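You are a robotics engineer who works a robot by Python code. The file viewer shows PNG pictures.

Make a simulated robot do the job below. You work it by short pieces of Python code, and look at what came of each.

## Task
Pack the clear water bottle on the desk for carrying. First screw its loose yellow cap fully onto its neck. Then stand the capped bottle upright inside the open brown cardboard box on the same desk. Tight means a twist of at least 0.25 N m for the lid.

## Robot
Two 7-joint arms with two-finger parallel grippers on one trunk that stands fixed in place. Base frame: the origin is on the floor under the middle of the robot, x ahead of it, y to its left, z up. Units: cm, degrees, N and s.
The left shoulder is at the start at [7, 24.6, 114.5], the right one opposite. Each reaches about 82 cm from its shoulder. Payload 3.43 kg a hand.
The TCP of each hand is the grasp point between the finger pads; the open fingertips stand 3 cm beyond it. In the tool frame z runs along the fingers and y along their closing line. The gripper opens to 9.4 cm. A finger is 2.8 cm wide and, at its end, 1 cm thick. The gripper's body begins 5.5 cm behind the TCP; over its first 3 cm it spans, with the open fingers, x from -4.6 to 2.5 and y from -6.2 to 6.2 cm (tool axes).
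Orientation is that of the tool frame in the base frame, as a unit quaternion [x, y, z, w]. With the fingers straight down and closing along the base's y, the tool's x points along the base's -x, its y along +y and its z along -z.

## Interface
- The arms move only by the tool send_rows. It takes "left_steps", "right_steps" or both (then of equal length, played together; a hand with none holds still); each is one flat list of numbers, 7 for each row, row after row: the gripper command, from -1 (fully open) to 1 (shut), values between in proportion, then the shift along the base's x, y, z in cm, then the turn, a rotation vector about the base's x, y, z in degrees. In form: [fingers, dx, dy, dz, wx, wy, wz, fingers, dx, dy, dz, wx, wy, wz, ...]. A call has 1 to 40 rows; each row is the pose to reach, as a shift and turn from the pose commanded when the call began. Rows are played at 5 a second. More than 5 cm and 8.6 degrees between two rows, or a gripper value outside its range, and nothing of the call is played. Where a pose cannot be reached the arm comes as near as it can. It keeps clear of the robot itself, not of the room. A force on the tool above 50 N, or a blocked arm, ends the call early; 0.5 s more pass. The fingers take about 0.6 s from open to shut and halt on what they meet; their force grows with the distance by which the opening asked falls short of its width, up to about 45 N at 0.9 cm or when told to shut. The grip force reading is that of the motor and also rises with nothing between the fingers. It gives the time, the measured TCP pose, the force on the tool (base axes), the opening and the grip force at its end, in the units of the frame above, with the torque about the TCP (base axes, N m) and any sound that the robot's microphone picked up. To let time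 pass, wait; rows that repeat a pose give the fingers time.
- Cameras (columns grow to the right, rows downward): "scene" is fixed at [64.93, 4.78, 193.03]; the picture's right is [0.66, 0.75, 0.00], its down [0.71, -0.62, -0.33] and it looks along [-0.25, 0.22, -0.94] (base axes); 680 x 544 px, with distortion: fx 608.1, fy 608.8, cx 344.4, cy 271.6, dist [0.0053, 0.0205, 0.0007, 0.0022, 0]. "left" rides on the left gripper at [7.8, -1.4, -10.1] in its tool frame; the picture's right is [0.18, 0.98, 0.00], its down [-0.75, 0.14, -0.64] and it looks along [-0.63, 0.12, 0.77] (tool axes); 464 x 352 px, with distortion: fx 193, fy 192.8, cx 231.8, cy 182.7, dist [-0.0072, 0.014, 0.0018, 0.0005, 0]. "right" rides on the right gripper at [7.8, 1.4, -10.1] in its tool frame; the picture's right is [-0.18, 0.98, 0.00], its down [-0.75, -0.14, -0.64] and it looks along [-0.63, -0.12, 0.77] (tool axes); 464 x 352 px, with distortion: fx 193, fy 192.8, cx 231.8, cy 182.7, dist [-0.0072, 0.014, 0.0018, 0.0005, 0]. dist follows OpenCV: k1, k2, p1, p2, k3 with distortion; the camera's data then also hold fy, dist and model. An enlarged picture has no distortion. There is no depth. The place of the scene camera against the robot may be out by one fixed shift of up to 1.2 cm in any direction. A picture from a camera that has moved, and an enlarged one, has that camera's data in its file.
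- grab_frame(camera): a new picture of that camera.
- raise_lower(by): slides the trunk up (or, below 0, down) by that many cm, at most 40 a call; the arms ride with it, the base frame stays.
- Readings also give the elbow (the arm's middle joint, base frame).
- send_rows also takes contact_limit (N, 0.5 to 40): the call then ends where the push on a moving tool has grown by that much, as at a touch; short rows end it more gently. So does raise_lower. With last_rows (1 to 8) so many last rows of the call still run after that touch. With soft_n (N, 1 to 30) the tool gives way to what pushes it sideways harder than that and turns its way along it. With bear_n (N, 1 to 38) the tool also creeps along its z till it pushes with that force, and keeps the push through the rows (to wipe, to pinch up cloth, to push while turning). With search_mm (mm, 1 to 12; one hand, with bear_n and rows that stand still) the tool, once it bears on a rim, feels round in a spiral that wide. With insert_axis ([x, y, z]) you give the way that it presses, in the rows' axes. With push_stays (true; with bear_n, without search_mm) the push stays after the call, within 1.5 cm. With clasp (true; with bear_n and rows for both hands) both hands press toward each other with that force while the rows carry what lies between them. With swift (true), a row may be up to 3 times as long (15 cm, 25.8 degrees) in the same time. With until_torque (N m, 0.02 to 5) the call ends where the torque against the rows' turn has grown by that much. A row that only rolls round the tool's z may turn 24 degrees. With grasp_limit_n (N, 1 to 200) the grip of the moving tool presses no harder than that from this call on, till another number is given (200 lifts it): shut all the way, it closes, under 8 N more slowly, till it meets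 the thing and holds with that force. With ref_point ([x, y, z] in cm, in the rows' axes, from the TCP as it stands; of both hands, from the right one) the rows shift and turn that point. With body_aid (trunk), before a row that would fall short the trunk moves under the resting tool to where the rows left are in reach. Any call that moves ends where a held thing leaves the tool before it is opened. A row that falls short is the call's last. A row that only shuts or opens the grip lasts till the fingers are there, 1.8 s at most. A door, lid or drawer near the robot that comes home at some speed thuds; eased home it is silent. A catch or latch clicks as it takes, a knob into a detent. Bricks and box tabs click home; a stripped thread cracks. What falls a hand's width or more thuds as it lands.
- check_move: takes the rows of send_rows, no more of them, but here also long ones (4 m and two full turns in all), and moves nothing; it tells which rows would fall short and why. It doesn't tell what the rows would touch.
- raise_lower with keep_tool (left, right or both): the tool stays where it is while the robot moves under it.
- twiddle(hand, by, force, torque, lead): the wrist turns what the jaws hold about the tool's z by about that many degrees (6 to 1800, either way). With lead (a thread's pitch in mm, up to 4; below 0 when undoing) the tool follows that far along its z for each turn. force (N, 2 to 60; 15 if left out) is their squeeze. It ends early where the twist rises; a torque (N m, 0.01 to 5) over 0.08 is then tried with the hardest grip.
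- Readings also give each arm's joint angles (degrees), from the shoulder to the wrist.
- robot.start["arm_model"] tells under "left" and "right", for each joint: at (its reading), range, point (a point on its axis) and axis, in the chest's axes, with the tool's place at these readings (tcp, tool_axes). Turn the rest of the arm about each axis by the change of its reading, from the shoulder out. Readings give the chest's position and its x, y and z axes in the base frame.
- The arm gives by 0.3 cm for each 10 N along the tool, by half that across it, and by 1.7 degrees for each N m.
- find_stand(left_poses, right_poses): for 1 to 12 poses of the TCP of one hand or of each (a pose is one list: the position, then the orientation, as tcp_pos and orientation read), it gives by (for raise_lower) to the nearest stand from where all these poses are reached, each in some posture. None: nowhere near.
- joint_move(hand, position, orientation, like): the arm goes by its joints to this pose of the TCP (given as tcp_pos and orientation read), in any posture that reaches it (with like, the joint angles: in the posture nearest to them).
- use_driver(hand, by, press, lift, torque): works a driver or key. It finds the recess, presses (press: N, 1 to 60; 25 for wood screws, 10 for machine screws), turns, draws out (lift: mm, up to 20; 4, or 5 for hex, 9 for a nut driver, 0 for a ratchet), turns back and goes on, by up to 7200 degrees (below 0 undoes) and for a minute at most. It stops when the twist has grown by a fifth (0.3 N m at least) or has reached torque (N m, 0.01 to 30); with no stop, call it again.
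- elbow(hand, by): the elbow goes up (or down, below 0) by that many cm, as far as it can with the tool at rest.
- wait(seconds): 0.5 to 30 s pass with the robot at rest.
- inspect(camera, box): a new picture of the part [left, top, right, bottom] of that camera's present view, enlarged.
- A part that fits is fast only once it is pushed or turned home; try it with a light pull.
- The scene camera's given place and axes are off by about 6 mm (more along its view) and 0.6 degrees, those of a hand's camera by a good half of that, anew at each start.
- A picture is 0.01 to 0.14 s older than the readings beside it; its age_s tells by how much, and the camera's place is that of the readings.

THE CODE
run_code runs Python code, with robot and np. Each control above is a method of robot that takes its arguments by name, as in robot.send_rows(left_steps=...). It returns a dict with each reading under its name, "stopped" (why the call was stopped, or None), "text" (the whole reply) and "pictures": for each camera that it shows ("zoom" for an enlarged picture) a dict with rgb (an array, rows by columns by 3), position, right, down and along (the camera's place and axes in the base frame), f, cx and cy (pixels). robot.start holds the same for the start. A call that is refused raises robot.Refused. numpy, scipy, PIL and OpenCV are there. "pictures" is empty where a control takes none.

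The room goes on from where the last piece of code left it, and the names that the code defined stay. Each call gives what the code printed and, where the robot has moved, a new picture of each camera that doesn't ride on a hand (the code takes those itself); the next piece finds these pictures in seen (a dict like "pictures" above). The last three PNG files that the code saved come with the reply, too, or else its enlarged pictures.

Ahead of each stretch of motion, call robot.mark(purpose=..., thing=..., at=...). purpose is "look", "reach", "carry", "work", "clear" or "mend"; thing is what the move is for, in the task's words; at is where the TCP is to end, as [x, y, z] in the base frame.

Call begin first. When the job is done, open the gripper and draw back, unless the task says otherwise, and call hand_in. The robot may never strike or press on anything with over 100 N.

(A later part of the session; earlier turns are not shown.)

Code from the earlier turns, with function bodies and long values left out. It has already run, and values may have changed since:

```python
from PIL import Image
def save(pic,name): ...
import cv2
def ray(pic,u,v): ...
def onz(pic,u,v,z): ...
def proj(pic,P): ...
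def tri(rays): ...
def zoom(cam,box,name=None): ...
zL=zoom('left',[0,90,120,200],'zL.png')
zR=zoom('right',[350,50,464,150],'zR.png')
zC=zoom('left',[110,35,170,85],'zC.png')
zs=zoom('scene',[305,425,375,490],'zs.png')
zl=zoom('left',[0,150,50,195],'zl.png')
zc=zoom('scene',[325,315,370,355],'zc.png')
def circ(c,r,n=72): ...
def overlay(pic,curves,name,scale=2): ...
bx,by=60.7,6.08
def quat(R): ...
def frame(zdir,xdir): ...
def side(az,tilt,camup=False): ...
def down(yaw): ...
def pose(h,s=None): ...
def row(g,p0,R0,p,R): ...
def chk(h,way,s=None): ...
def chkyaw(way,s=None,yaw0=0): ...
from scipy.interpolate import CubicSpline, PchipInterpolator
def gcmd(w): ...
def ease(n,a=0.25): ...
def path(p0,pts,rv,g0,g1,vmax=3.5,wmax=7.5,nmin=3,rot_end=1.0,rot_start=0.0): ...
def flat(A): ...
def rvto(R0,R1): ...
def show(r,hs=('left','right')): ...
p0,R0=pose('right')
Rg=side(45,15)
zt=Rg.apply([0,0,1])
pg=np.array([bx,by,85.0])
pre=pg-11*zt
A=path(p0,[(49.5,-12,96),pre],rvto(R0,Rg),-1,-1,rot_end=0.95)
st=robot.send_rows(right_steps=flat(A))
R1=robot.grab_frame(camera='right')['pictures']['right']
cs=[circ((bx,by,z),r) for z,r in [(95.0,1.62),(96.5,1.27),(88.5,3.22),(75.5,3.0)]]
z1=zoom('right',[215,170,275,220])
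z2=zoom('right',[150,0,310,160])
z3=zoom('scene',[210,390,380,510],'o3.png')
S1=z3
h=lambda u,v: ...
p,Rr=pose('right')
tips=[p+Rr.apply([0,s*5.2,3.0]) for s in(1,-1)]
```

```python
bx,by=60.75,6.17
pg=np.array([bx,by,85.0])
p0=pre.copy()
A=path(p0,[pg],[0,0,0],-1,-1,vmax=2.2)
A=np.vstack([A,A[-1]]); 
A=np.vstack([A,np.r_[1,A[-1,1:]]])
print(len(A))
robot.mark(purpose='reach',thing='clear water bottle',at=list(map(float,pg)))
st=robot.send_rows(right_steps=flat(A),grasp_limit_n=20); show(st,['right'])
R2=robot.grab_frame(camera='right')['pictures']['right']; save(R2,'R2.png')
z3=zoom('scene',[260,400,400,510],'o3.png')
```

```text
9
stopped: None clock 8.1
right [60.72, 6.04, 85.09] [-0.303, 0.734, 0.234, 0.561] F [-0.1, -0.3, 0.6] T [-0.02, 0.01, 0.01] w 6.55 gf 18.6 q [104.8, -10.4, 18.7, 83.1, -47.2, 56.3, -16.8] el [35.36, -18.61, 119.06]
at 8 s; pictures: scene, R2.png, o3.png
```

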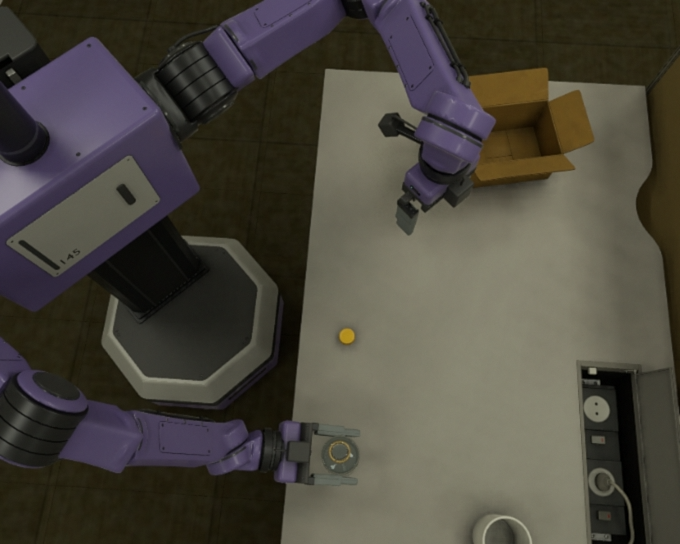

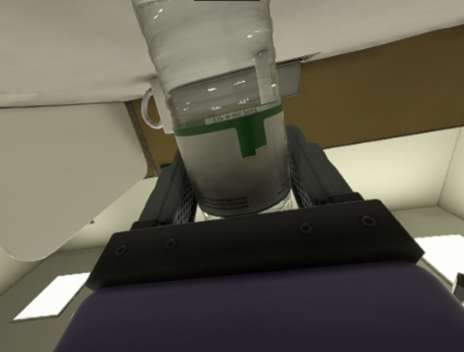

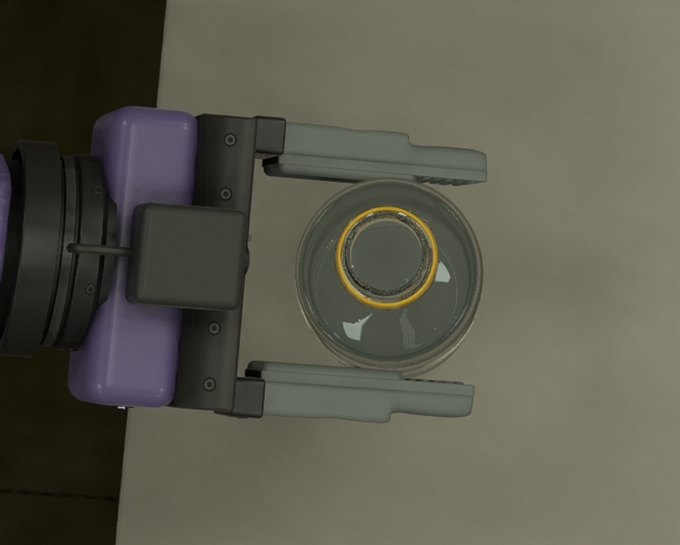

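```python
zs2=zoom('scene',[305,425,375,490],'zs2.png')
def ringfit(pic):
    a=np.asarray(pic['rgb']).astype(float); m=(a[...,0]-a[...,2]>70)&(a[...,0]>110)
    v,u=np.nonzero(m); A_=np.c_[2*u,2*v,np.ones(len(u))]; c=np.linalg.lstsq(A_,u*u+v*v,rcond=None)[0]
    return c[0],c[1],np.sqrt(c[2]+c[0]**2+c[1]**2)
a,b=ringfit(zs),ringfit(zs2); print(a,b)
print(onz(zs,a[0],a[1],95.1),onz(zs2,b[0],b[1],95.1))
zL2=zoom('left',[0,90,120,200]); 
im=np.hstack([zL['rgb'],zL2['rgb']]); Image.fromarray(im.astype('uint8')).resize((1856,708)).save('cmp.png')
print(st['right_ft_force'],st['right_ft_torque'])
```

```text
(np.float64(335.8379682521491), np.float64(268.785330572587), np.float64(85.63188851667203)) (np.float64(336.080596841249), np.float64(223.79656353025234), np.float64(83.75057449195178))
[61.50933297  6.73580348 95.1       ] [60.91388186  7.25726665 95.1       ]
[-0.1, -0.3, 0.6] [-0.02, 0.01, 0.01]
at 8 s; pictures: zs2.png, cmp.png
```

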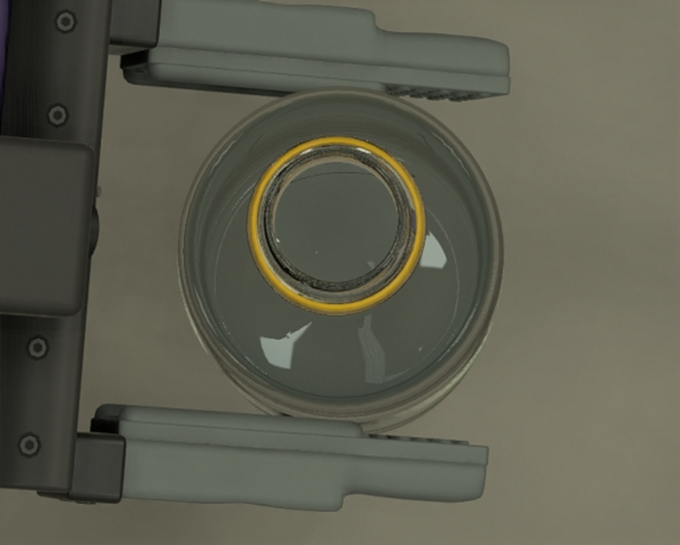

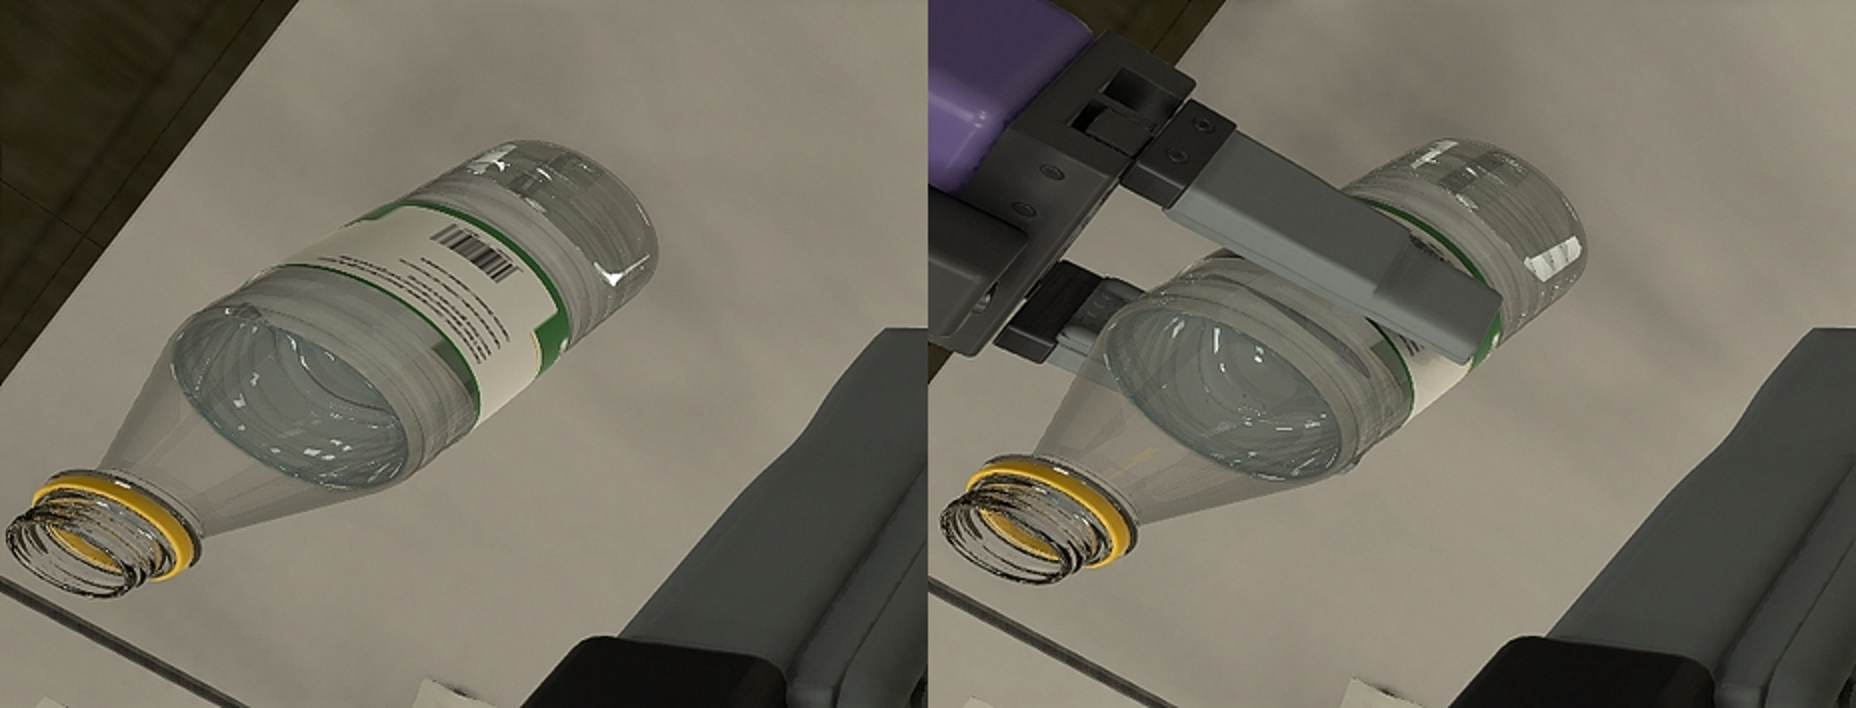

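```python
dv=np.array([0.29,-0.255,-0.12])
robot.mark(purpose='mend',thing='clear water bottle',at=list(map(float,pg+dv)))
st=robot.send_rows(right_steps=flat([np.r_[1,dv*k,0,0,0] for k in (0.5,1)])); show(st,['right'])
zs3=zoom('scene',[305,425,375,490],'zs3.png'); b=ringfit(zs3); print(a,b)
print(onz(zs,a[0],a[1],95.1),onz(zs3,b[0],b[1],95.1))
```

```text
stopped: None clock 8.9
right [60.9, 6.14, 84.97] [-0.301, 0.736, 0.238, 0.558] F [-2.2, 0.9, 3.3] T [0.22, 0.3, -0.01] w 6.54 gf 18.9 q [104.5, -10.0, 18.7, 82.6, -48.0, 55.8, -15.5] el [35.16, -18.43, 118.59]
(np.float64(335.8379682521491), np.float64(268.785330572587), np.float64(85.63188851667203)) (np.float64(335.93642181508295), np.float64(240.0316221912379), np.float64(83.90197472108076))
[61.50933297  6.73580348 95.1       ] [61.12845986  7.06796969 95.1       ]
at 9 s; pictures: scene, zs3.png
```

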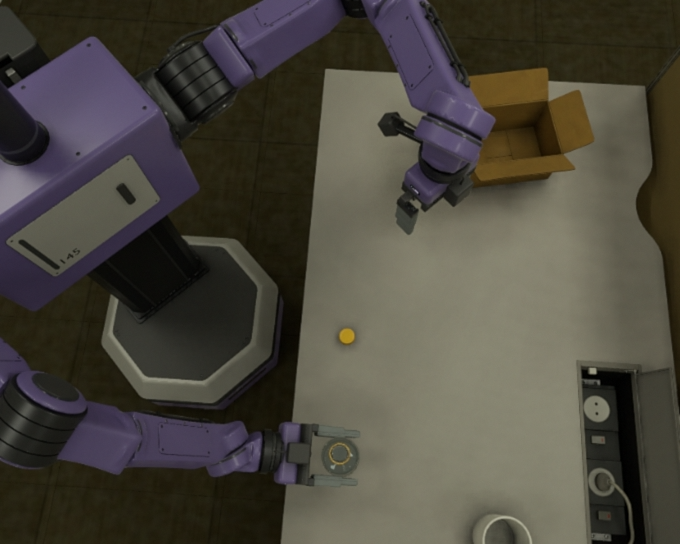

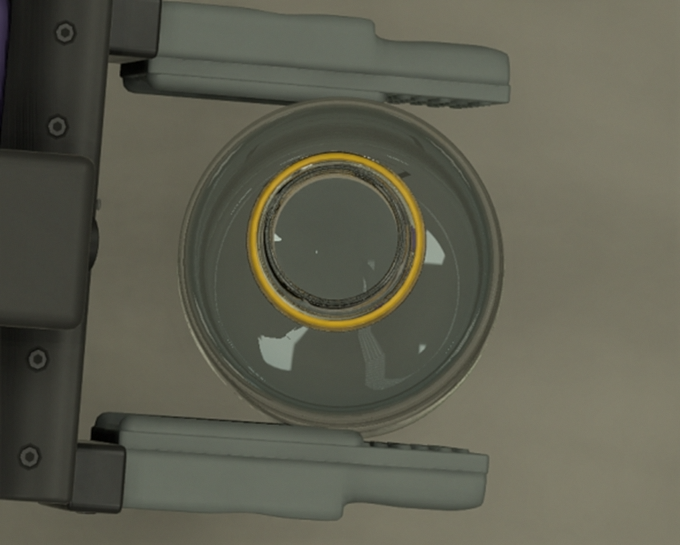

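```python
w=2.3*np.array([0.66,0.75,0])
robot.mark(purpose='mend',thing='clear water bottle',at=list(map(float,pg+dv)))
st=robot.send_rows(right_steps=flat([np.r_[1,0,0,0,w*k] for k in (0.5,1)])); show(st,['right'])
zs3=zoom('scene',[305,425,375,490],'zs3.png'); b=ringfit(zs3); print(a,b)
print(onz(zs,a[0],a[1],95.1),onz(zs3,b[0],b[1],95.1))
zL2=zoom('left',[0,90,120,200]); 
im=np.hstack([zL['rgb'],zL2['rgb']]); Image.fromarray(im.astype('uint8')).resize((1856,708)).save('cmp.png')
```

```text
stopped: None clock 9.8
right [61.07, 5.92, 84.99] [-0.295, 0.737, 0.245, 0.557] F [0.6, 0.4, 3.0] T [-0.12, -0.08, 0.01] w 6.55 gf 17.4 q [104.2, -9.5, 18.9, 82.3, -49.0, 55.7, -14.2] el [35.05, -18.97, 118.68]
(np.float64(335.8379682521491), np.float64(268.785330572587), np.float64(85.63188851667203)) (np.float64(335.8126085790446), np.float64(265.0345229198688), np.float64(84.14971899322384))
[61.50933297  6.73580348 95.1       ] [61.45926622  6.77853859 95.1       ]
at 10 s; pictures: scene, zs3.png, cmp.png
```

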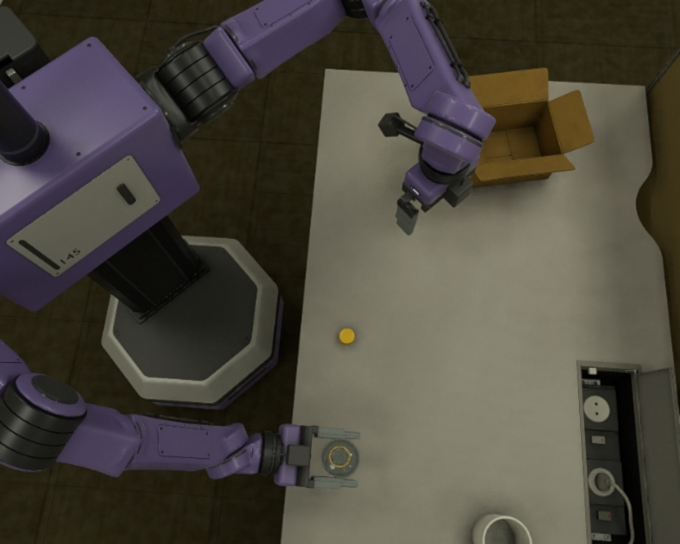

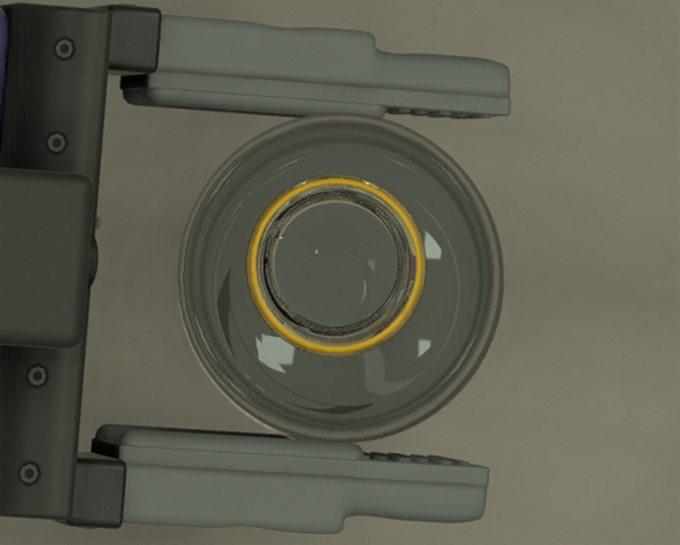

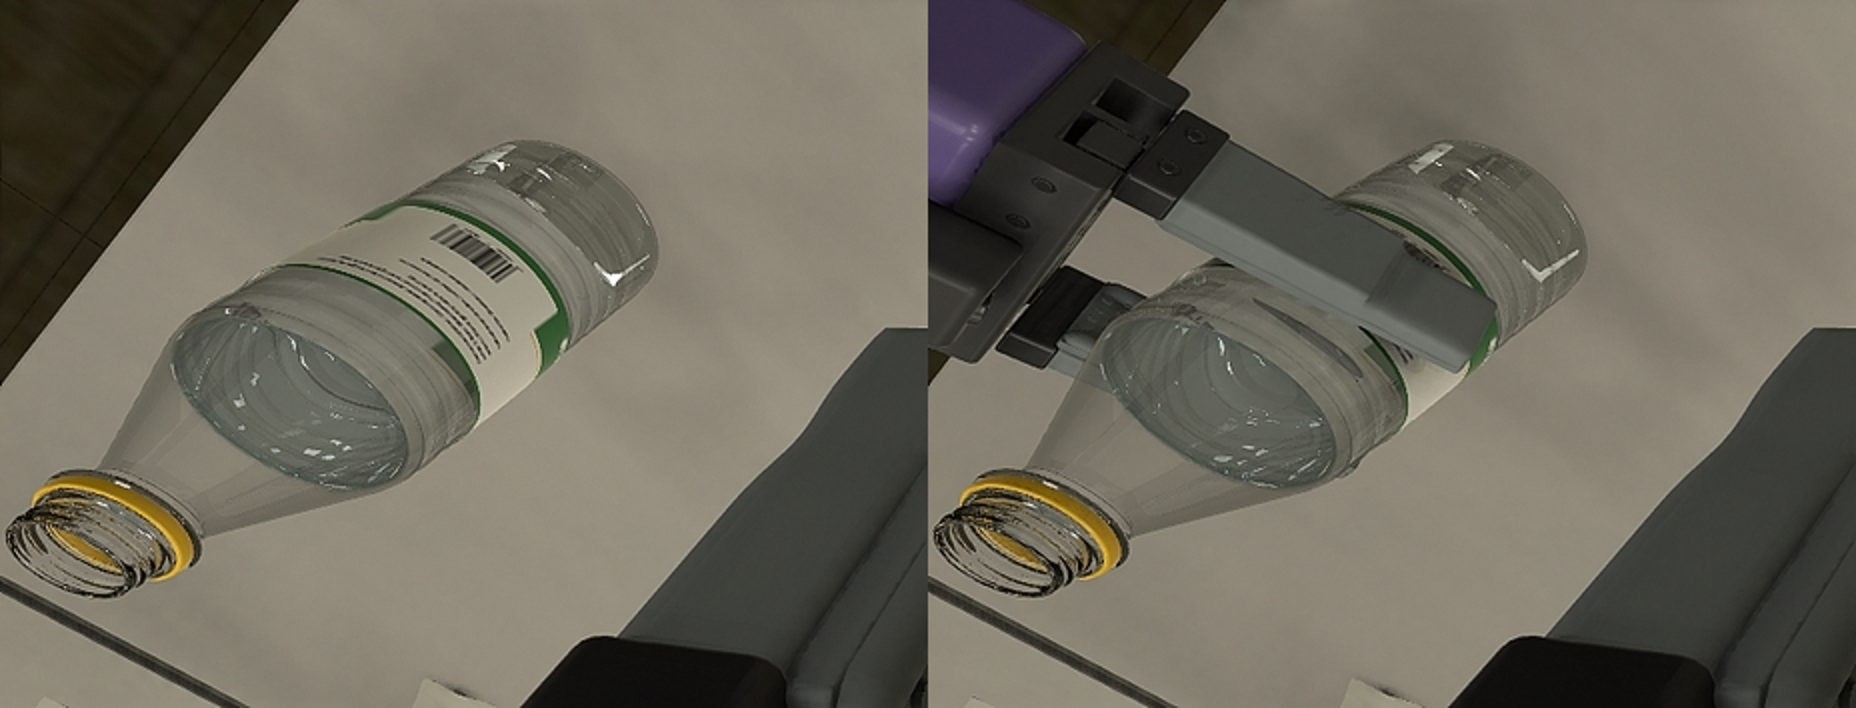

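```python
capxy=np.array([44.33,22.1]); YAW=-10
p0,R0=pose('left'); preL=np.r_[capxy,84.0]
A=path(p0,[(44.2,24.5,94),preL],rvto(R0,down(YAW)),-1,gcmd(5.5),vmax=3.8,rot_end=0.8)
print(len(A),robot.check_move(left_steps=flat(A))['text'])
robot.mark(purpose='reach',thing='yellow cap',at=[44.33,22.1,78.6])
st=robot.send_rows(left_steps=flat(A)); show(st,['left']); stL1=st
L1=robot.grab_frame(camera='left')['pictures']['left']
p,Rl=pose('left'); wd=st['left_width']/2
def fing(p,Rl,wd): return [np.array([p+Rl.apply([x,s*y,z]) for x,y,z in [(1.4,wd,-3),(1.4,wd,0),(0.7,wd,3),(-0.7,wd,3),(-1.4,wd,0),(-1.4,wd,-3)]]) for s in (1,-1)]
overlay(L1,fing(p,Rl,wd)+[circ((*capxy,76.8),1.55)],'o1.png')
zl1=zoom('left',[160,60,300,190]); overlay(zl1,fing(p,Rl,wd)+[circ((*capxy,76.8),1.55)],'o2.png')
```

```text
12 every row is in reach
stopped: None clock 13.3
left [44.19, 22.09, 84.03] [0.086, 0.996, 0.0, 0.0] F [-0.3, 0.2, -0.2] T [0.02, 0.0, -0.04] w 5.47 gf 0.1 q [32.7, 48.2, 136.5, 114.0, 12.8, 126.2, 172.9] el [20.07, 44.8, 97.8]
at 13 s; pictures: scene, o1.png, o2.png
```

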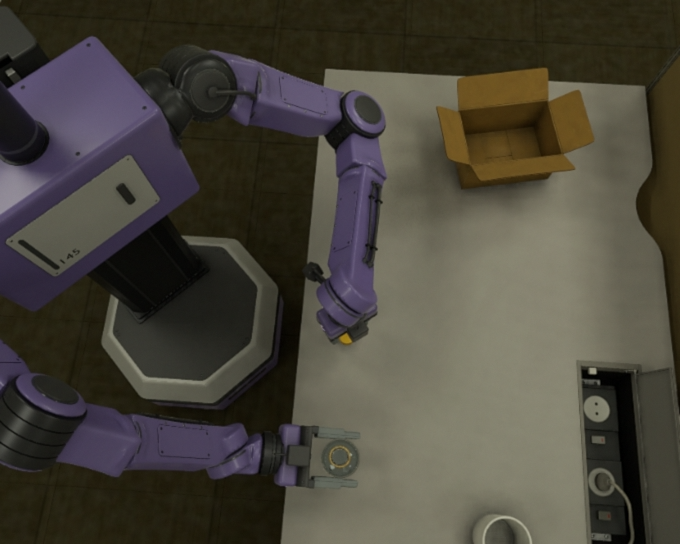

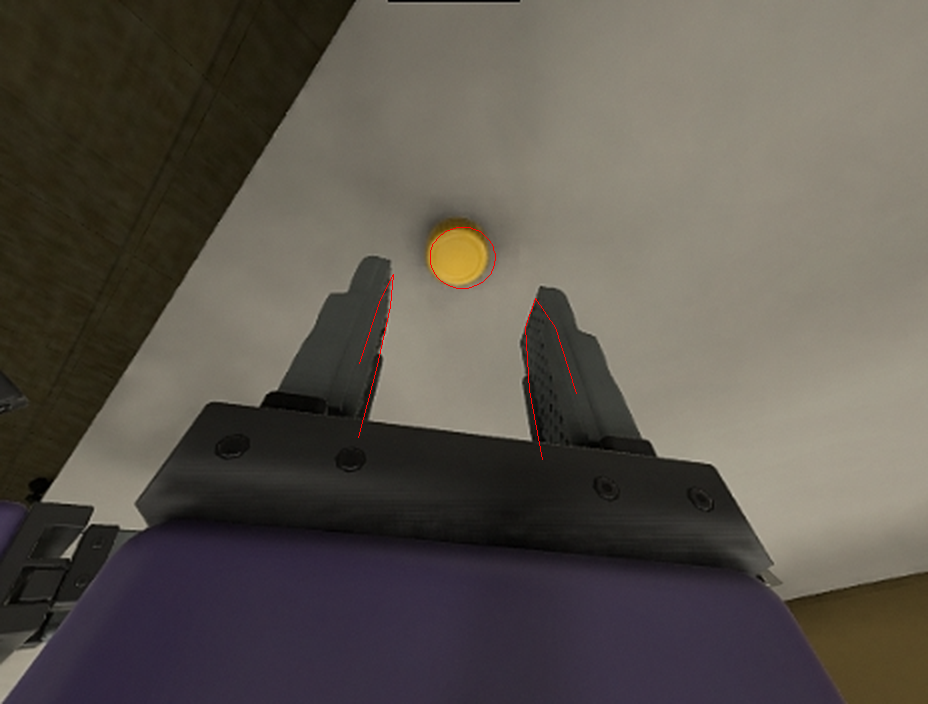

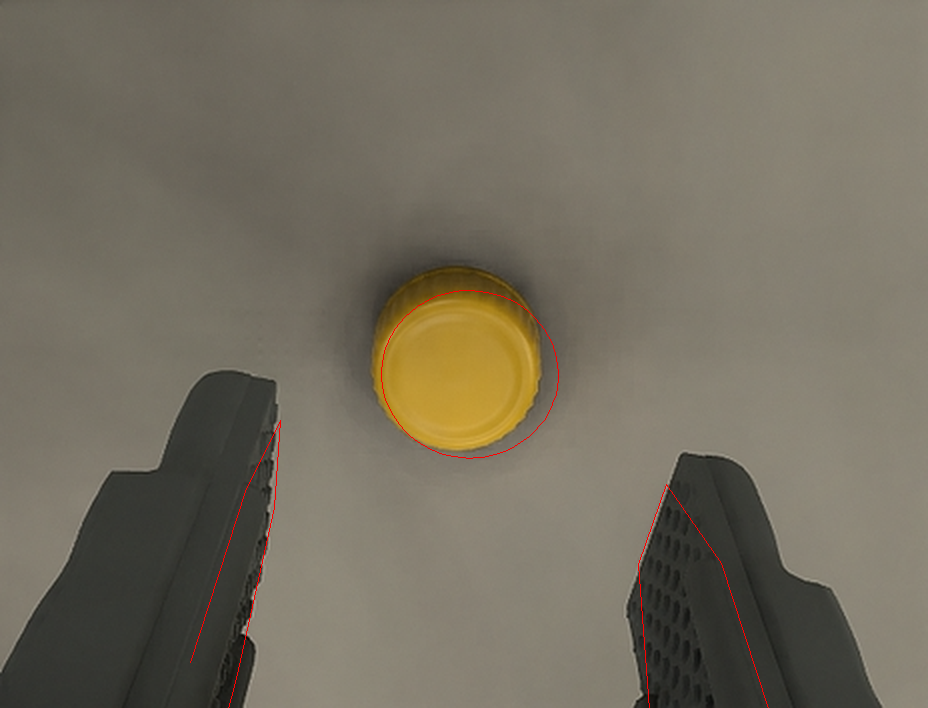

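```python
from scipy.optimize import least_squares
zl1b=zoom('left',[205,103,253,150],'zl1b.png')
def ymask(pic,th=0.5):
    a=np.asarray(pic['rgb']).astype(float); a=cv2.GaussianBlur(a,(0,0),0.8); s=(a[...,0]-a[...,2])/(a[...,0]+5)
    m=(s>th).astype('uint8'); n,lab,stt,_=cv2.connectedComponentsWithStats(m); k=1+np.argmax(stt[1:,4]); return (lab==k).astype('uint8')
def contour(m):
    c=max(cv2.findContours(m,cv2.RETR_EXTERNAL,cv2.CHAIN_APPROX_NONE)[0],key=len)[:,0].astype(float); return c[::3]
def silres(pic,c,pts):
    uv=proj(pic,pts); th=np.linspace(0,2*np.pi,48,endpoint=False); D=np.c_[np.cos(th),np.sin(th)]
    return ((uv@D.T).max(0)-(c@D.T).max(0)-0.5)/pic['f']*1000
def cappts(x,y,zb,H,r,e=0.12): return np.vstack([circ((x,y,zb),r),circ((x,y,zb+H-e),r),circ((x,y,zb+H),r-e)])
cC,c1,cS=contour(ymask(zC)),contour(ymask(zl1b)),contour(ymask(zc))
f=lambda q:np.r_[silres(zC,cC,cappts(*q)),silres(zl1b,c1,cappts(*q))]
o=least_squares(f,[44.3,22,75.4,1.3,1.55]); print(o.x,np.std(o.fun))
for zb_ in (75.0,75.3,75.6):
    o1=least_squares(lambda q:silres(zl1b,c1,cappts(q[0],q[1],zb_,q[2],q[3])),[44.3,22,1.3,1.55]); o2=least_squares(lambda q:silres(zC,cC,cappts(q[0],q[1],zb_,q[2],q[3])),[44.3,22,1.3,1.55]); o3=least_squares(lambda q:silres(zc,cS,cappts(q[0],q[1],zb_,q[2],q[3])),[44.3,22,1.3,1.55])
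    print(zb_,o1.x.round(2),o2.x.round(2),o3.x.round(2))
```

```text
[44.55878495 21.86858984 74.95479031  1.2454882   1.54923068] 0.8926883356274522
75.0 [44.56 21.86  1.23  1.55] [44.51 21.92  1.25  1.55] [44.65 23.07  1.09  1.58]
75.3 [44.43 21.87  1.21  1.52] [44.45 22.03  1.24  1.54] [44.7  23.02  1.09  1.58]
75.6 [44.3  21.87  1.19  1.5 ] [44.39 22.14  1.24  1.53] [44.75 22.97  1.09  1.57]
at 13 s; pictures: zl1b.png
```

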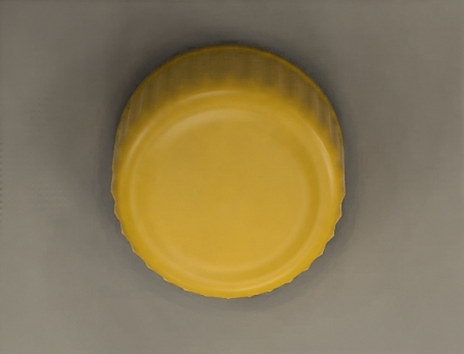

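```python
capxy=np.array([44.55,21.87]); YAW2=-25
gL=np.r_[capxy,78.25]
A=path(preL,[np.r_[capxy,81.0],gL],[0,0,YAW2-YAW],gcmd(5.5),gcmd(4.4),vmax=1.5,rot_end=0.7)
print(len(A),robot.check_move(left_steps=flat(A))['text'])
robot.mark(purpose='reach',thing='yellow cap',at=list(map(float,gL)))
st=robot.send_rows(left_steps=flat(A),contact_limit=4); show(st,['left']); stL2=st
p,Rl=pose('left'); wd=st['left_width']/2
def fing(p,Rl,wd): return [np.array([p+Rl.apply([x,s*y,z]) for x,y,z in [(1.3,wd,1),(1.3,wd,3),(0,wd,3),(0,wd,2.5),(0,wd,3),(-1.3,wd,3),(-1.3,wd,1)]]) for s in (1,-1)]
zl2=zoom('left',[175,110,285,200]); overlay(zl2,fing(p,Rl,wd)+[circ((*capxy,76.1),1.55),circ((*capxy,75),1.55)],'o2.png')
c2=contour(ymask(zl2))
f=lambda q:np.r_[silres(zC,cC,cappts(*q)),silres(zl1b,c1,cappts(*q)),silres(zl2,c2,cappts(*q))]
o=least_squares(f,[44.3,22,75.4,1.3,1.55]); print(o.x,np.std(o.fun))
o=least_squares(lambda q:silres(zl2,c2,cappts(q[0],q[1],q[2],q[3],1.55)),[44.3,22,75.,1.3]); print(o.x,np.std(o.fun))
```

```text
5 every row is in reach
stopped: None clock 16.1
left [44.69, 21.93, 78.26] [0.215, 0.977, 0.0, -0.001] F [0.8, 0.0, -0.2] T [0.0, -0.04, -0.03] w 4.35 gf 0.0 q [29.6, 46.4, 132.8, 108.4, 14.1, 115.3, 162.1] el [19.38, 43.96, 96.96]
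[44.61318854 21.87814261 74.67654778  1.26826136  1.56775483] 2.3893474376555
[44.50091327 21.92678263 74.80678113  1.26147501] 1.6552281155399955
at 16 s; pictures: scene, o2.png
```

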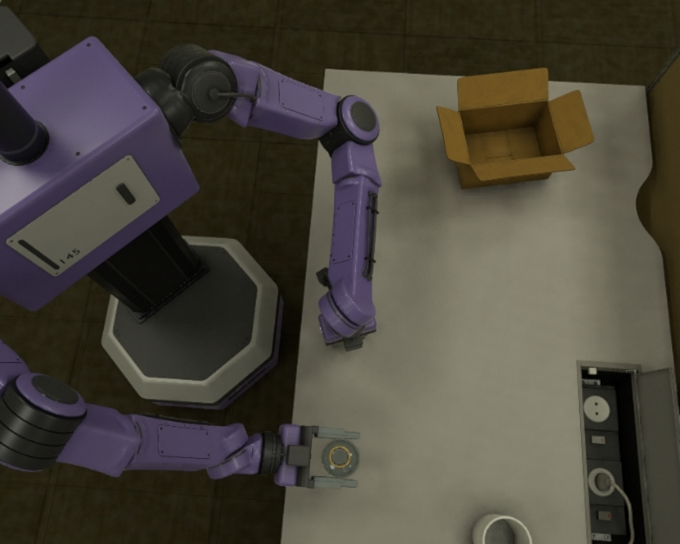

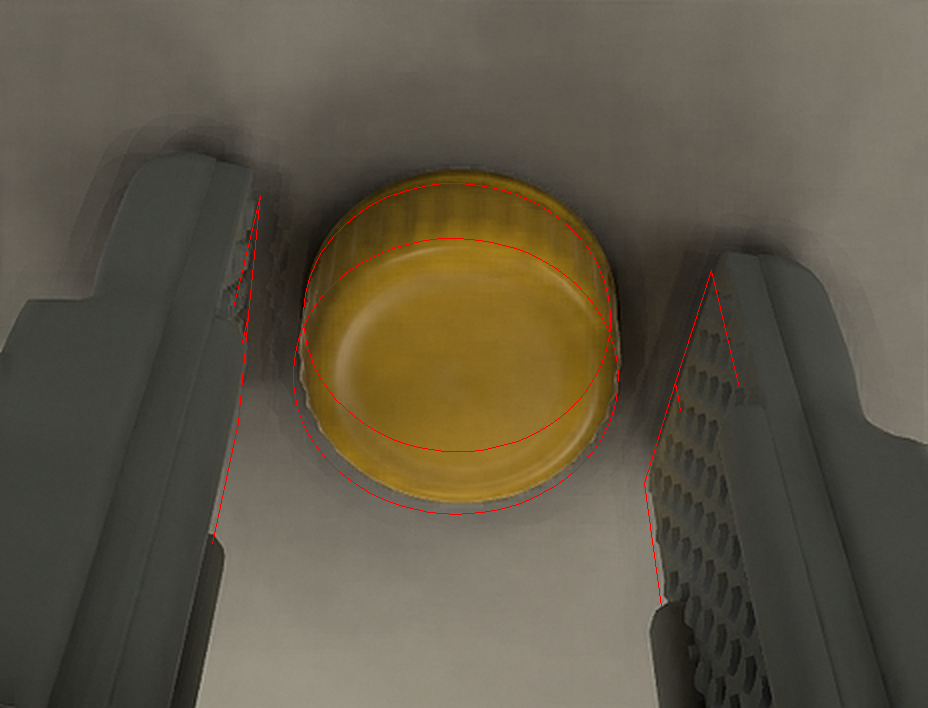

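```python
xt=down(YAW2).apply([1,0,0]); d=0.15*xt
robot.mark(purpose='reach',thing='yellow cap',at=list(map(float,gL+d)))
st=robot.send_rows(left_steps=flat([np.r_[gcmd(3.9),d,0,0,0],np.r_[1,d,0,0,0]]),grasp_limit_n=35); show(st,['left']); gL=gL+d
p,Rl=pose('left'); wd=st['left_width']/2
zl3=zoom('left',[175,110,285,200]); 
c3=contour(ymask(zl3))
overlay(zl3,fing(p,Rl,wd)+[circ((p[0],p[1],p[2]-2.15),1.55),circ((p[0],p[1],p[2]-3.3),1.55)],'o2.png')
```

```text
stopped: None clock 17.1
left [44.55, 22.0, 78.32] [0.215, 0.977, 0.001, 0.0] F [0.9, 0.2, 1.6] T [0.03, -0.01, -0.03] w 3.07 gf 31.3 q [29.3, 46.6, 132.9, 108.7, 14.1, 115.1, 162.2] el [19.45, 44.19, 96.67]
at 17 s; pictures: scene, o2.png
```

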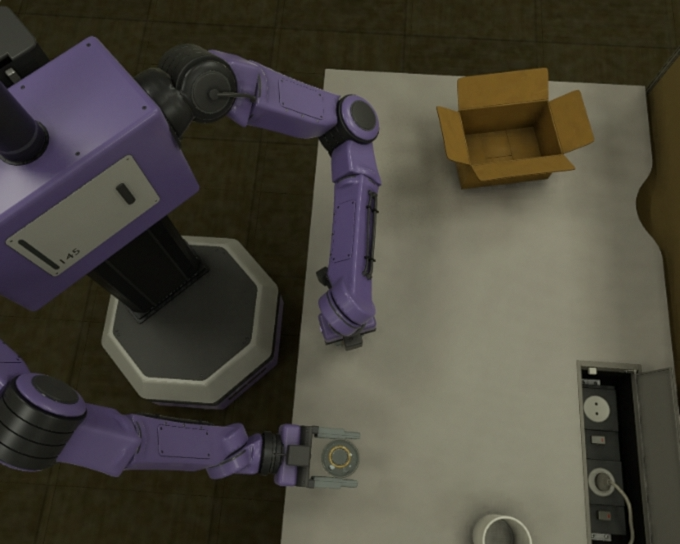

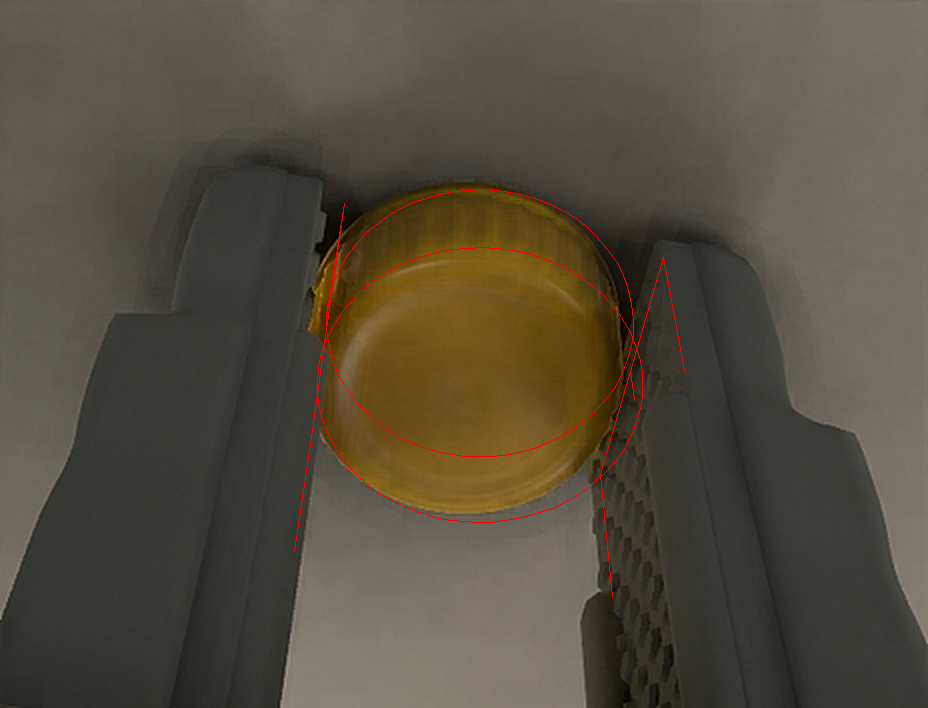

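```python
neck=np.array([61.0,5.95]); hov=np.r_[neck,101.3]
A=path(gL,[np.r_[gL[:2]+[0.3,-0.3],86],(49.5,17,99.5),(56.5,10.2,102.6),hov],[0,0,0],1,1,vmax=3.6)
print(len(A),robot.check_move(left_steps=flat(A))['text'])
Bq=[np.r_[1,A[-1,1:4]+[0,0,-2.8],0,0,-a] for a in range(0,361,30)]
print(robot.check_move(left_steps=flat(np.vstack([A,Bq])))['text'])
robot.mark(purpose='carry',thing='yellow cap',at=[61.0,5.95,99.3])
st=robot.send_rows(left_steps=flat(A)); print(st['text'])
p,Rl=pose('left'); wd=st['left_width']/2
zl4=zoom('left',[175,90,285,200]); 
overlay(zl4,[circ((p[0],p[1],p[2]-2.15),1.55),circ((p[0],p[1],p[2]-3.3),1.55),circ((*neck,96.3),1.27),circ((*neck,95.1),1.6)],'o2.png')
overlay(zl4,[],'o3.png')
```

```text
15 every row is in reach
left hand would fall short: row 28 (row 28: joint 7 at its end (1 is at the shoulder); short by 0.1 cm and 18.0 degrees; another posture of the arm reaches the last pose; with body_aid the robot looks for a place from which the rows are in reach)
clock: 20.7
left_tcp_pos: [61.07, 6.01, 101.28]
left_orientation: [0.215, 0.977, 0.001, 0.0]
left_ft_force: [-0.3, -0.2, -0.2]
left_ft_torque: [0.01, -0.01, -0.01]
left_width: 3.02
left_finger_force: 30.4
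left_joint angles: [81.1, 8.8, 118.1, 58.5, 15.7, 137.2, 147.3]
left_elbow: [36.05, 26.28, 111.37]
right_tcp_pos: [61.09, 5.93, 84.99]
right_orientation: [-0.295, 0.737, 0.246, 0.557]
right_ft_force: [-0.2, -0.3, 4.6]
right_ft_torque: [-0.13, -0.16, -0.02]
right_width: 6.56
right_finger_force: 18.1
right_joint angles: [104.0, -9.6, 18.8, 82.0, -49.1, 55.8, -14.1]
right_elbow: [35.34, -18.97, 118.4]
left joints allow a turn about the tool's z of: [330.0, -50.0]
trunk travel left (down, up): [-72.5, 11.5]
chest position: [-0.09, -0.0, 114.46]
chest axes: [[1.0, 0.0, 0.0004], [0.0, 1.0, -0.0001], [-0.0004, 0.0001, 1.0]]
at 21 s; pictures: scene, o2.png, o3.png
```

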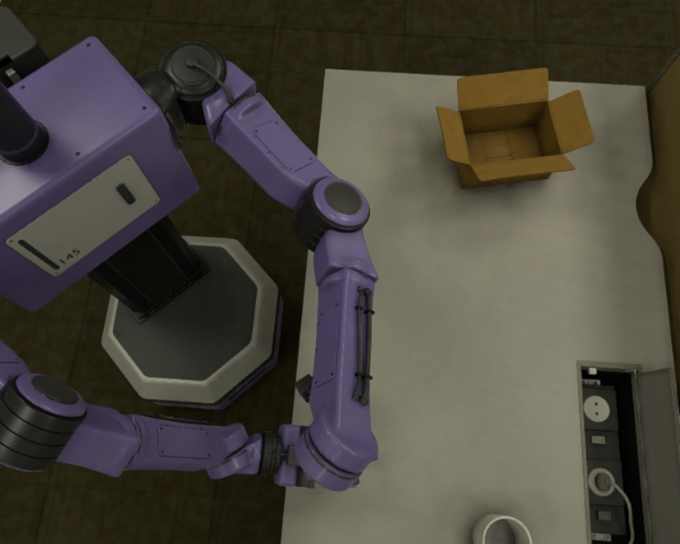

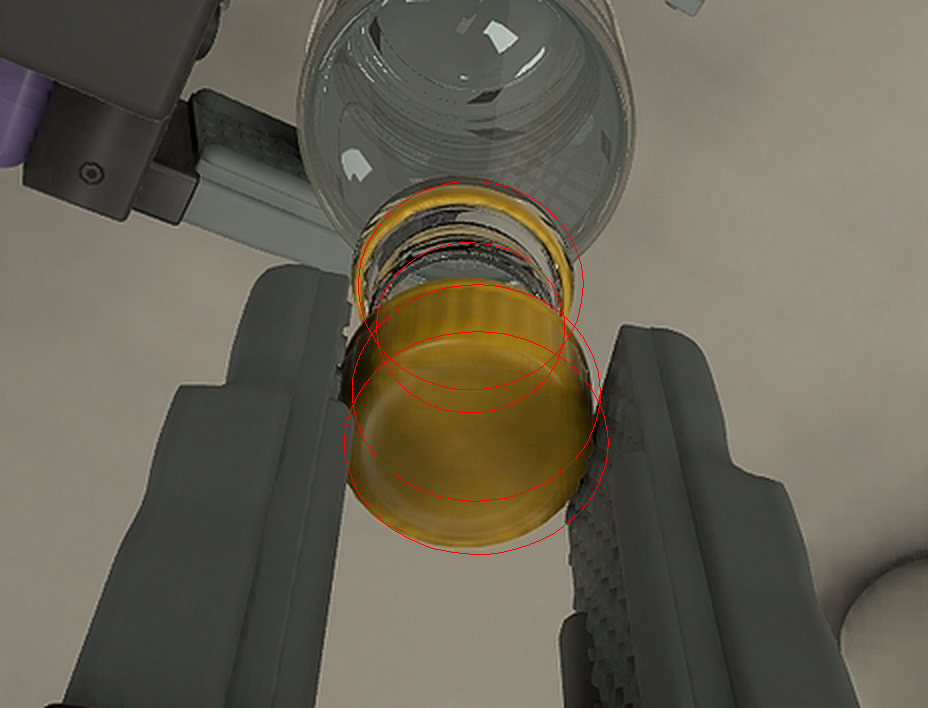

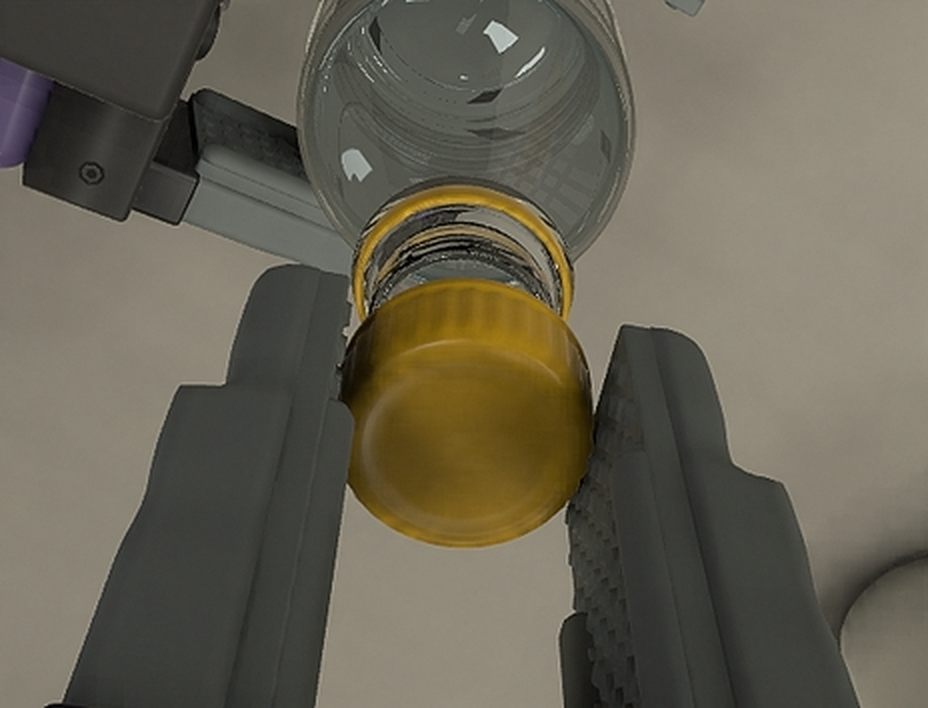

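```python
zl5=zoom('left',[205,112,255,152]); overlay(zl5,[],'o3.png')
c4=contour(ymask(zl4,0.55))
print({k:v for k,v in zl5.items() if k in('f','cx','cy','position')})
```

```text
{'position': array([ 53.27,   7.99, 111.44]), 'f': 1700.6, 'cx': 248.0, 'cy': 625.3}
at 21 s; pictures: o3.png
```

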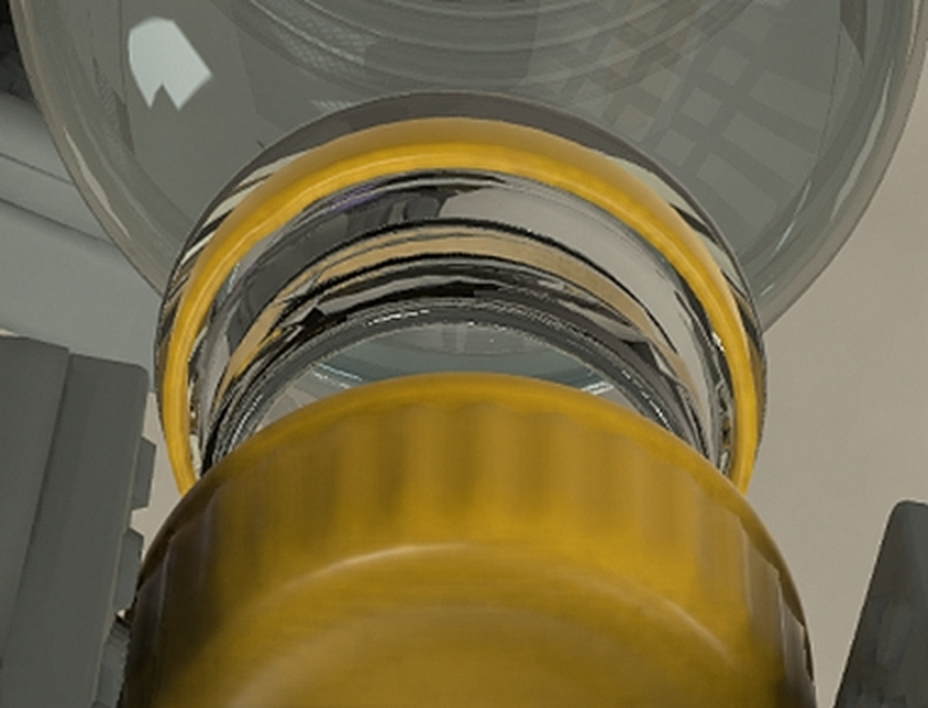

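```python
def cres(pic,uv,x,y,z,r):
    P=np.array([onz(pic,u,v,z) for u,v in uv]); return np.hypot(P[:,0]-x,P[:,1]-y)-r
ri=[h(*q) for q in [(455,168),(350,182),(262,236),(207,320),(190,400),(560,186),(650,242),(710,322),(735,410),(733,460),(196,460)]]
mi=[h(*q) for q in [(465,322),(380,332),(300,370),(550,336),(620,378)]]
for z in (94.7,94.9,95.1,95.3):
    o=least_squares(lambda q:cres(zl5,ri,q[0],q[1],z,q[2]),[61,6,1.44]); print(z,o.x.round(3),np.std(o.fun).round(3), 'old L view',onz(zL,*h(112,526),z).round(2))
for z in (95.9,96.1,96.3):
    o=least_squares(lambda q:cres(zl5,mi,q[0],q[1],z,1.1),[61,6]); print('mouth',z,o.x.round(3),np.std(o.fun).round(3),onz(zl,56,211,z).round(2))
cb=[h(*q) for q in [(470,371),(350,386),(250,428),(170,518),(600,392),(700,445),(770,528)]]
for dz in (3.2,3.3,3.45):
    o=least_squares(lambda q:cres(zl5,cb,q[0],q[1],p[2]-dz,1.55),[61,6]); print('cap',dz,o.x.round(3),np.std(o.fun).round(3),Rl.inv().apply(np.r_[o.x-p[:2],0]).round(2))
```

```text
94.7 [61.283  5.768  1.455] 0.017 old L view [61.16  5.5  94.7 ]
94.9 [61.187  5.795  1.437] 0.016 old L view [60.96  5.75 94.9 ]
95.1 [61.091  5.821  1.42 ] 0.016 old L view [60.77  6.   95.1 ]
95.3 [60.996  5.848  1.403] 0.016 old L view [60.57  6.25 95.3 ]
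mouth 95.9 [61.194  5.785] 0.019 [61.29  5.65 95.9 ]
mouth 96.1 [61.108  5.809] 0.017 [61.08  5.91 96.1 ]
mouth 96.3 [61.021  5.833] 0.015 [60.87  6.18 96.3 ]
cap 3.2 [60.896  5.923] 0.011 [ 0.12 -0.15 -0.  ]
cap 3.3 [60.94   5.911] 0.012 [ 0.08 -0.14 -0.  ]
cap 3.45 [61.005  5.894] 0.013 [ 0.01 -0.13 -0.  ]
at 21 s; pictures: none, as the robot has not moved
```

```python
capT=np.array([0.06,-0.11,3.0])
ref=down(YAW2).apply(capT)
dx,dy=0.18,-0.10
rows=[[1,dx*.4,dy*.4,-0.3,0,0,6],[1,dx*.8,dy*.8,-0.7,0,0,12],[1,dx,dy,-1.1,0,0,18]]+[[1,dx,dy,z,0,0,18] for z in np.arange(-1.4,-3.21,-0.2)]
robot.mark(purpose='carry',thing='yellow cap',at=[61.18,5.85,98.9])
st=robot.send_rows(left_steps=flat(rows),ref_point=list(map(float,ref)),contact_limit=3); print(st['text'])
zl6=zoom('left',[190,110,275,190]); overlay(zl6,[],'o3.png')
```

```text
clock: 23.6
left_tcp_pos: [61.22, 5.87, 98.93]
left_orientation: [0.06, 0.998, 0.0, -0.002]
left_ft_force: [-2.4, -0.6, 0.3]
left_ft_torque: [0.02, 0.13, 0.0]
left_width: 3.02
left_finger_force: 30.3
left_joint angles: [77.0, 7.6, 121.4, 58.2, 11.0, 136.6, 164.3]
left_elbow: [35.18, 26.0, 109.52]
right_tcp_pos: [61.1, 5.91, 84.98]
right_orientation: [-0.293, 0.737, 0.244, 0.557]
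right_ft_force: [2.5, 0.0, 1.3]
right_ft_torque: [-0.05, 0.08, 0.01]
right_width: 6.56
right_finger_force: 18.0
right_joint angles: [104.0, -9.6, 18.8, 82.1, -48.9, 55.8, -14.2]
right_elbow: [35.31, -18.8, 118.41]
left joints allow a turn about the tool's z of: [350.0, -30.0]
trunk travel left (down, up): [-72.5, 11.5]
chest position: [-0.07, -0.01, 114.46]
chest axes: [[1.0, 0.0, 0.0002], [0.0, 1.0, 0.0], [-0.0002, 0.0, 1.0]]
stopped in row 12 (left hand): the force on the tool changed by as much as was asked; the commanded pose now lies on the row's line, as far along as the tool got
at 24 s; pictures: scene, o3.png
```

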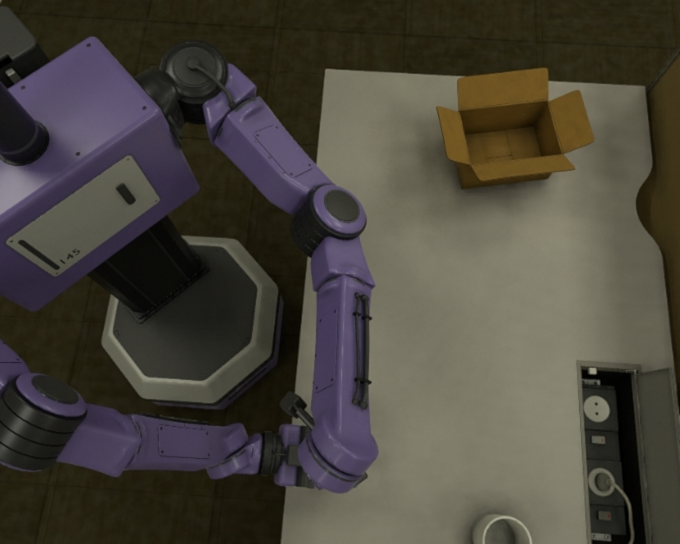

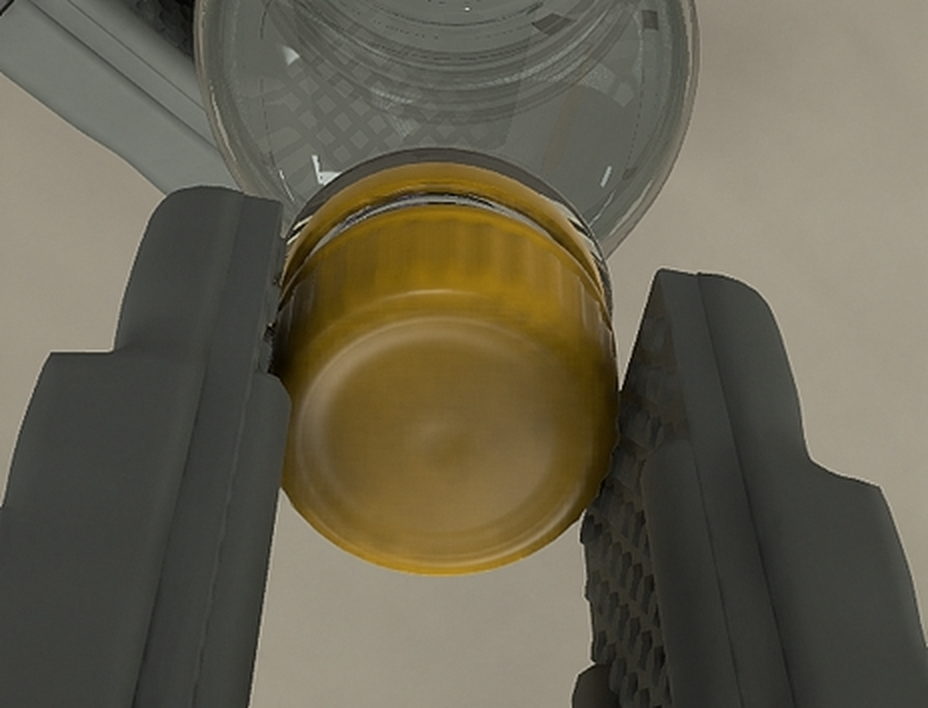

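```python
robot.mark(purpose='work',thing='yellow cap',at=[61.1,5.85,98.7])
rows=[[1,-0.08,-0.02,0,0,0,0]]*4
st=robot.send_rows(left_steps=flat(rows),bear_n=5); print(st['text'])
zl6=zoom('left',[190,110,275,190]); overlay(zl6,[],'o3.png')
```

```text
clock: 24.7
left_tcp_pos: [61.01, 5.86, 98.9]
left_orientation: [0.062, 0.998, 0.001, 0.0]
left_ft_force: [-0.9, 0.5, 4.3]
left_mean force: [-1.25, 0.27, 5.2]
left_ft_torque: [0.01, 0.06, 0.02]
left_width: 3.02
left_finger_force: 30.4
left_joint angles: [76.8, 7.8, 121.4, 58.7, 10.9, 136.6, 164.5]
left_elbow: [35.59, 26.24, 109.29]
right_tcp_pos: [61.06, 5.9, 84.97]
right_orientation: [-0.295, 0.736, 0.245, 0.558]
right_ft_force: [-1.0, -1.4, 0.5]
right_mean force: [0.77, -0.47, -0.04]
right_ft_torque: [0.03, -0.02, -0.03]
right_width: 6.56
right_finger_force: 18.3
right_joint angles: [103.9, -9.6, 18.8, 82.1, -48.9, 56.1, -14.5]
right_elbow: [35.4, -18.5, 118.71]
left joints allow a turn about the tool's z of: [350.0, -30.0]
trunk travel left (down, up): [-72.5, 11.5]
chest position: [-0.09, -0.01, 114.46]
chest axes: [[1.0, 0.0, 0.0004], [0.0, 1.0, 0.0], [-0.0004, 0.0, 1.0]]
at 25 s; pictures: scene, o3.png
```

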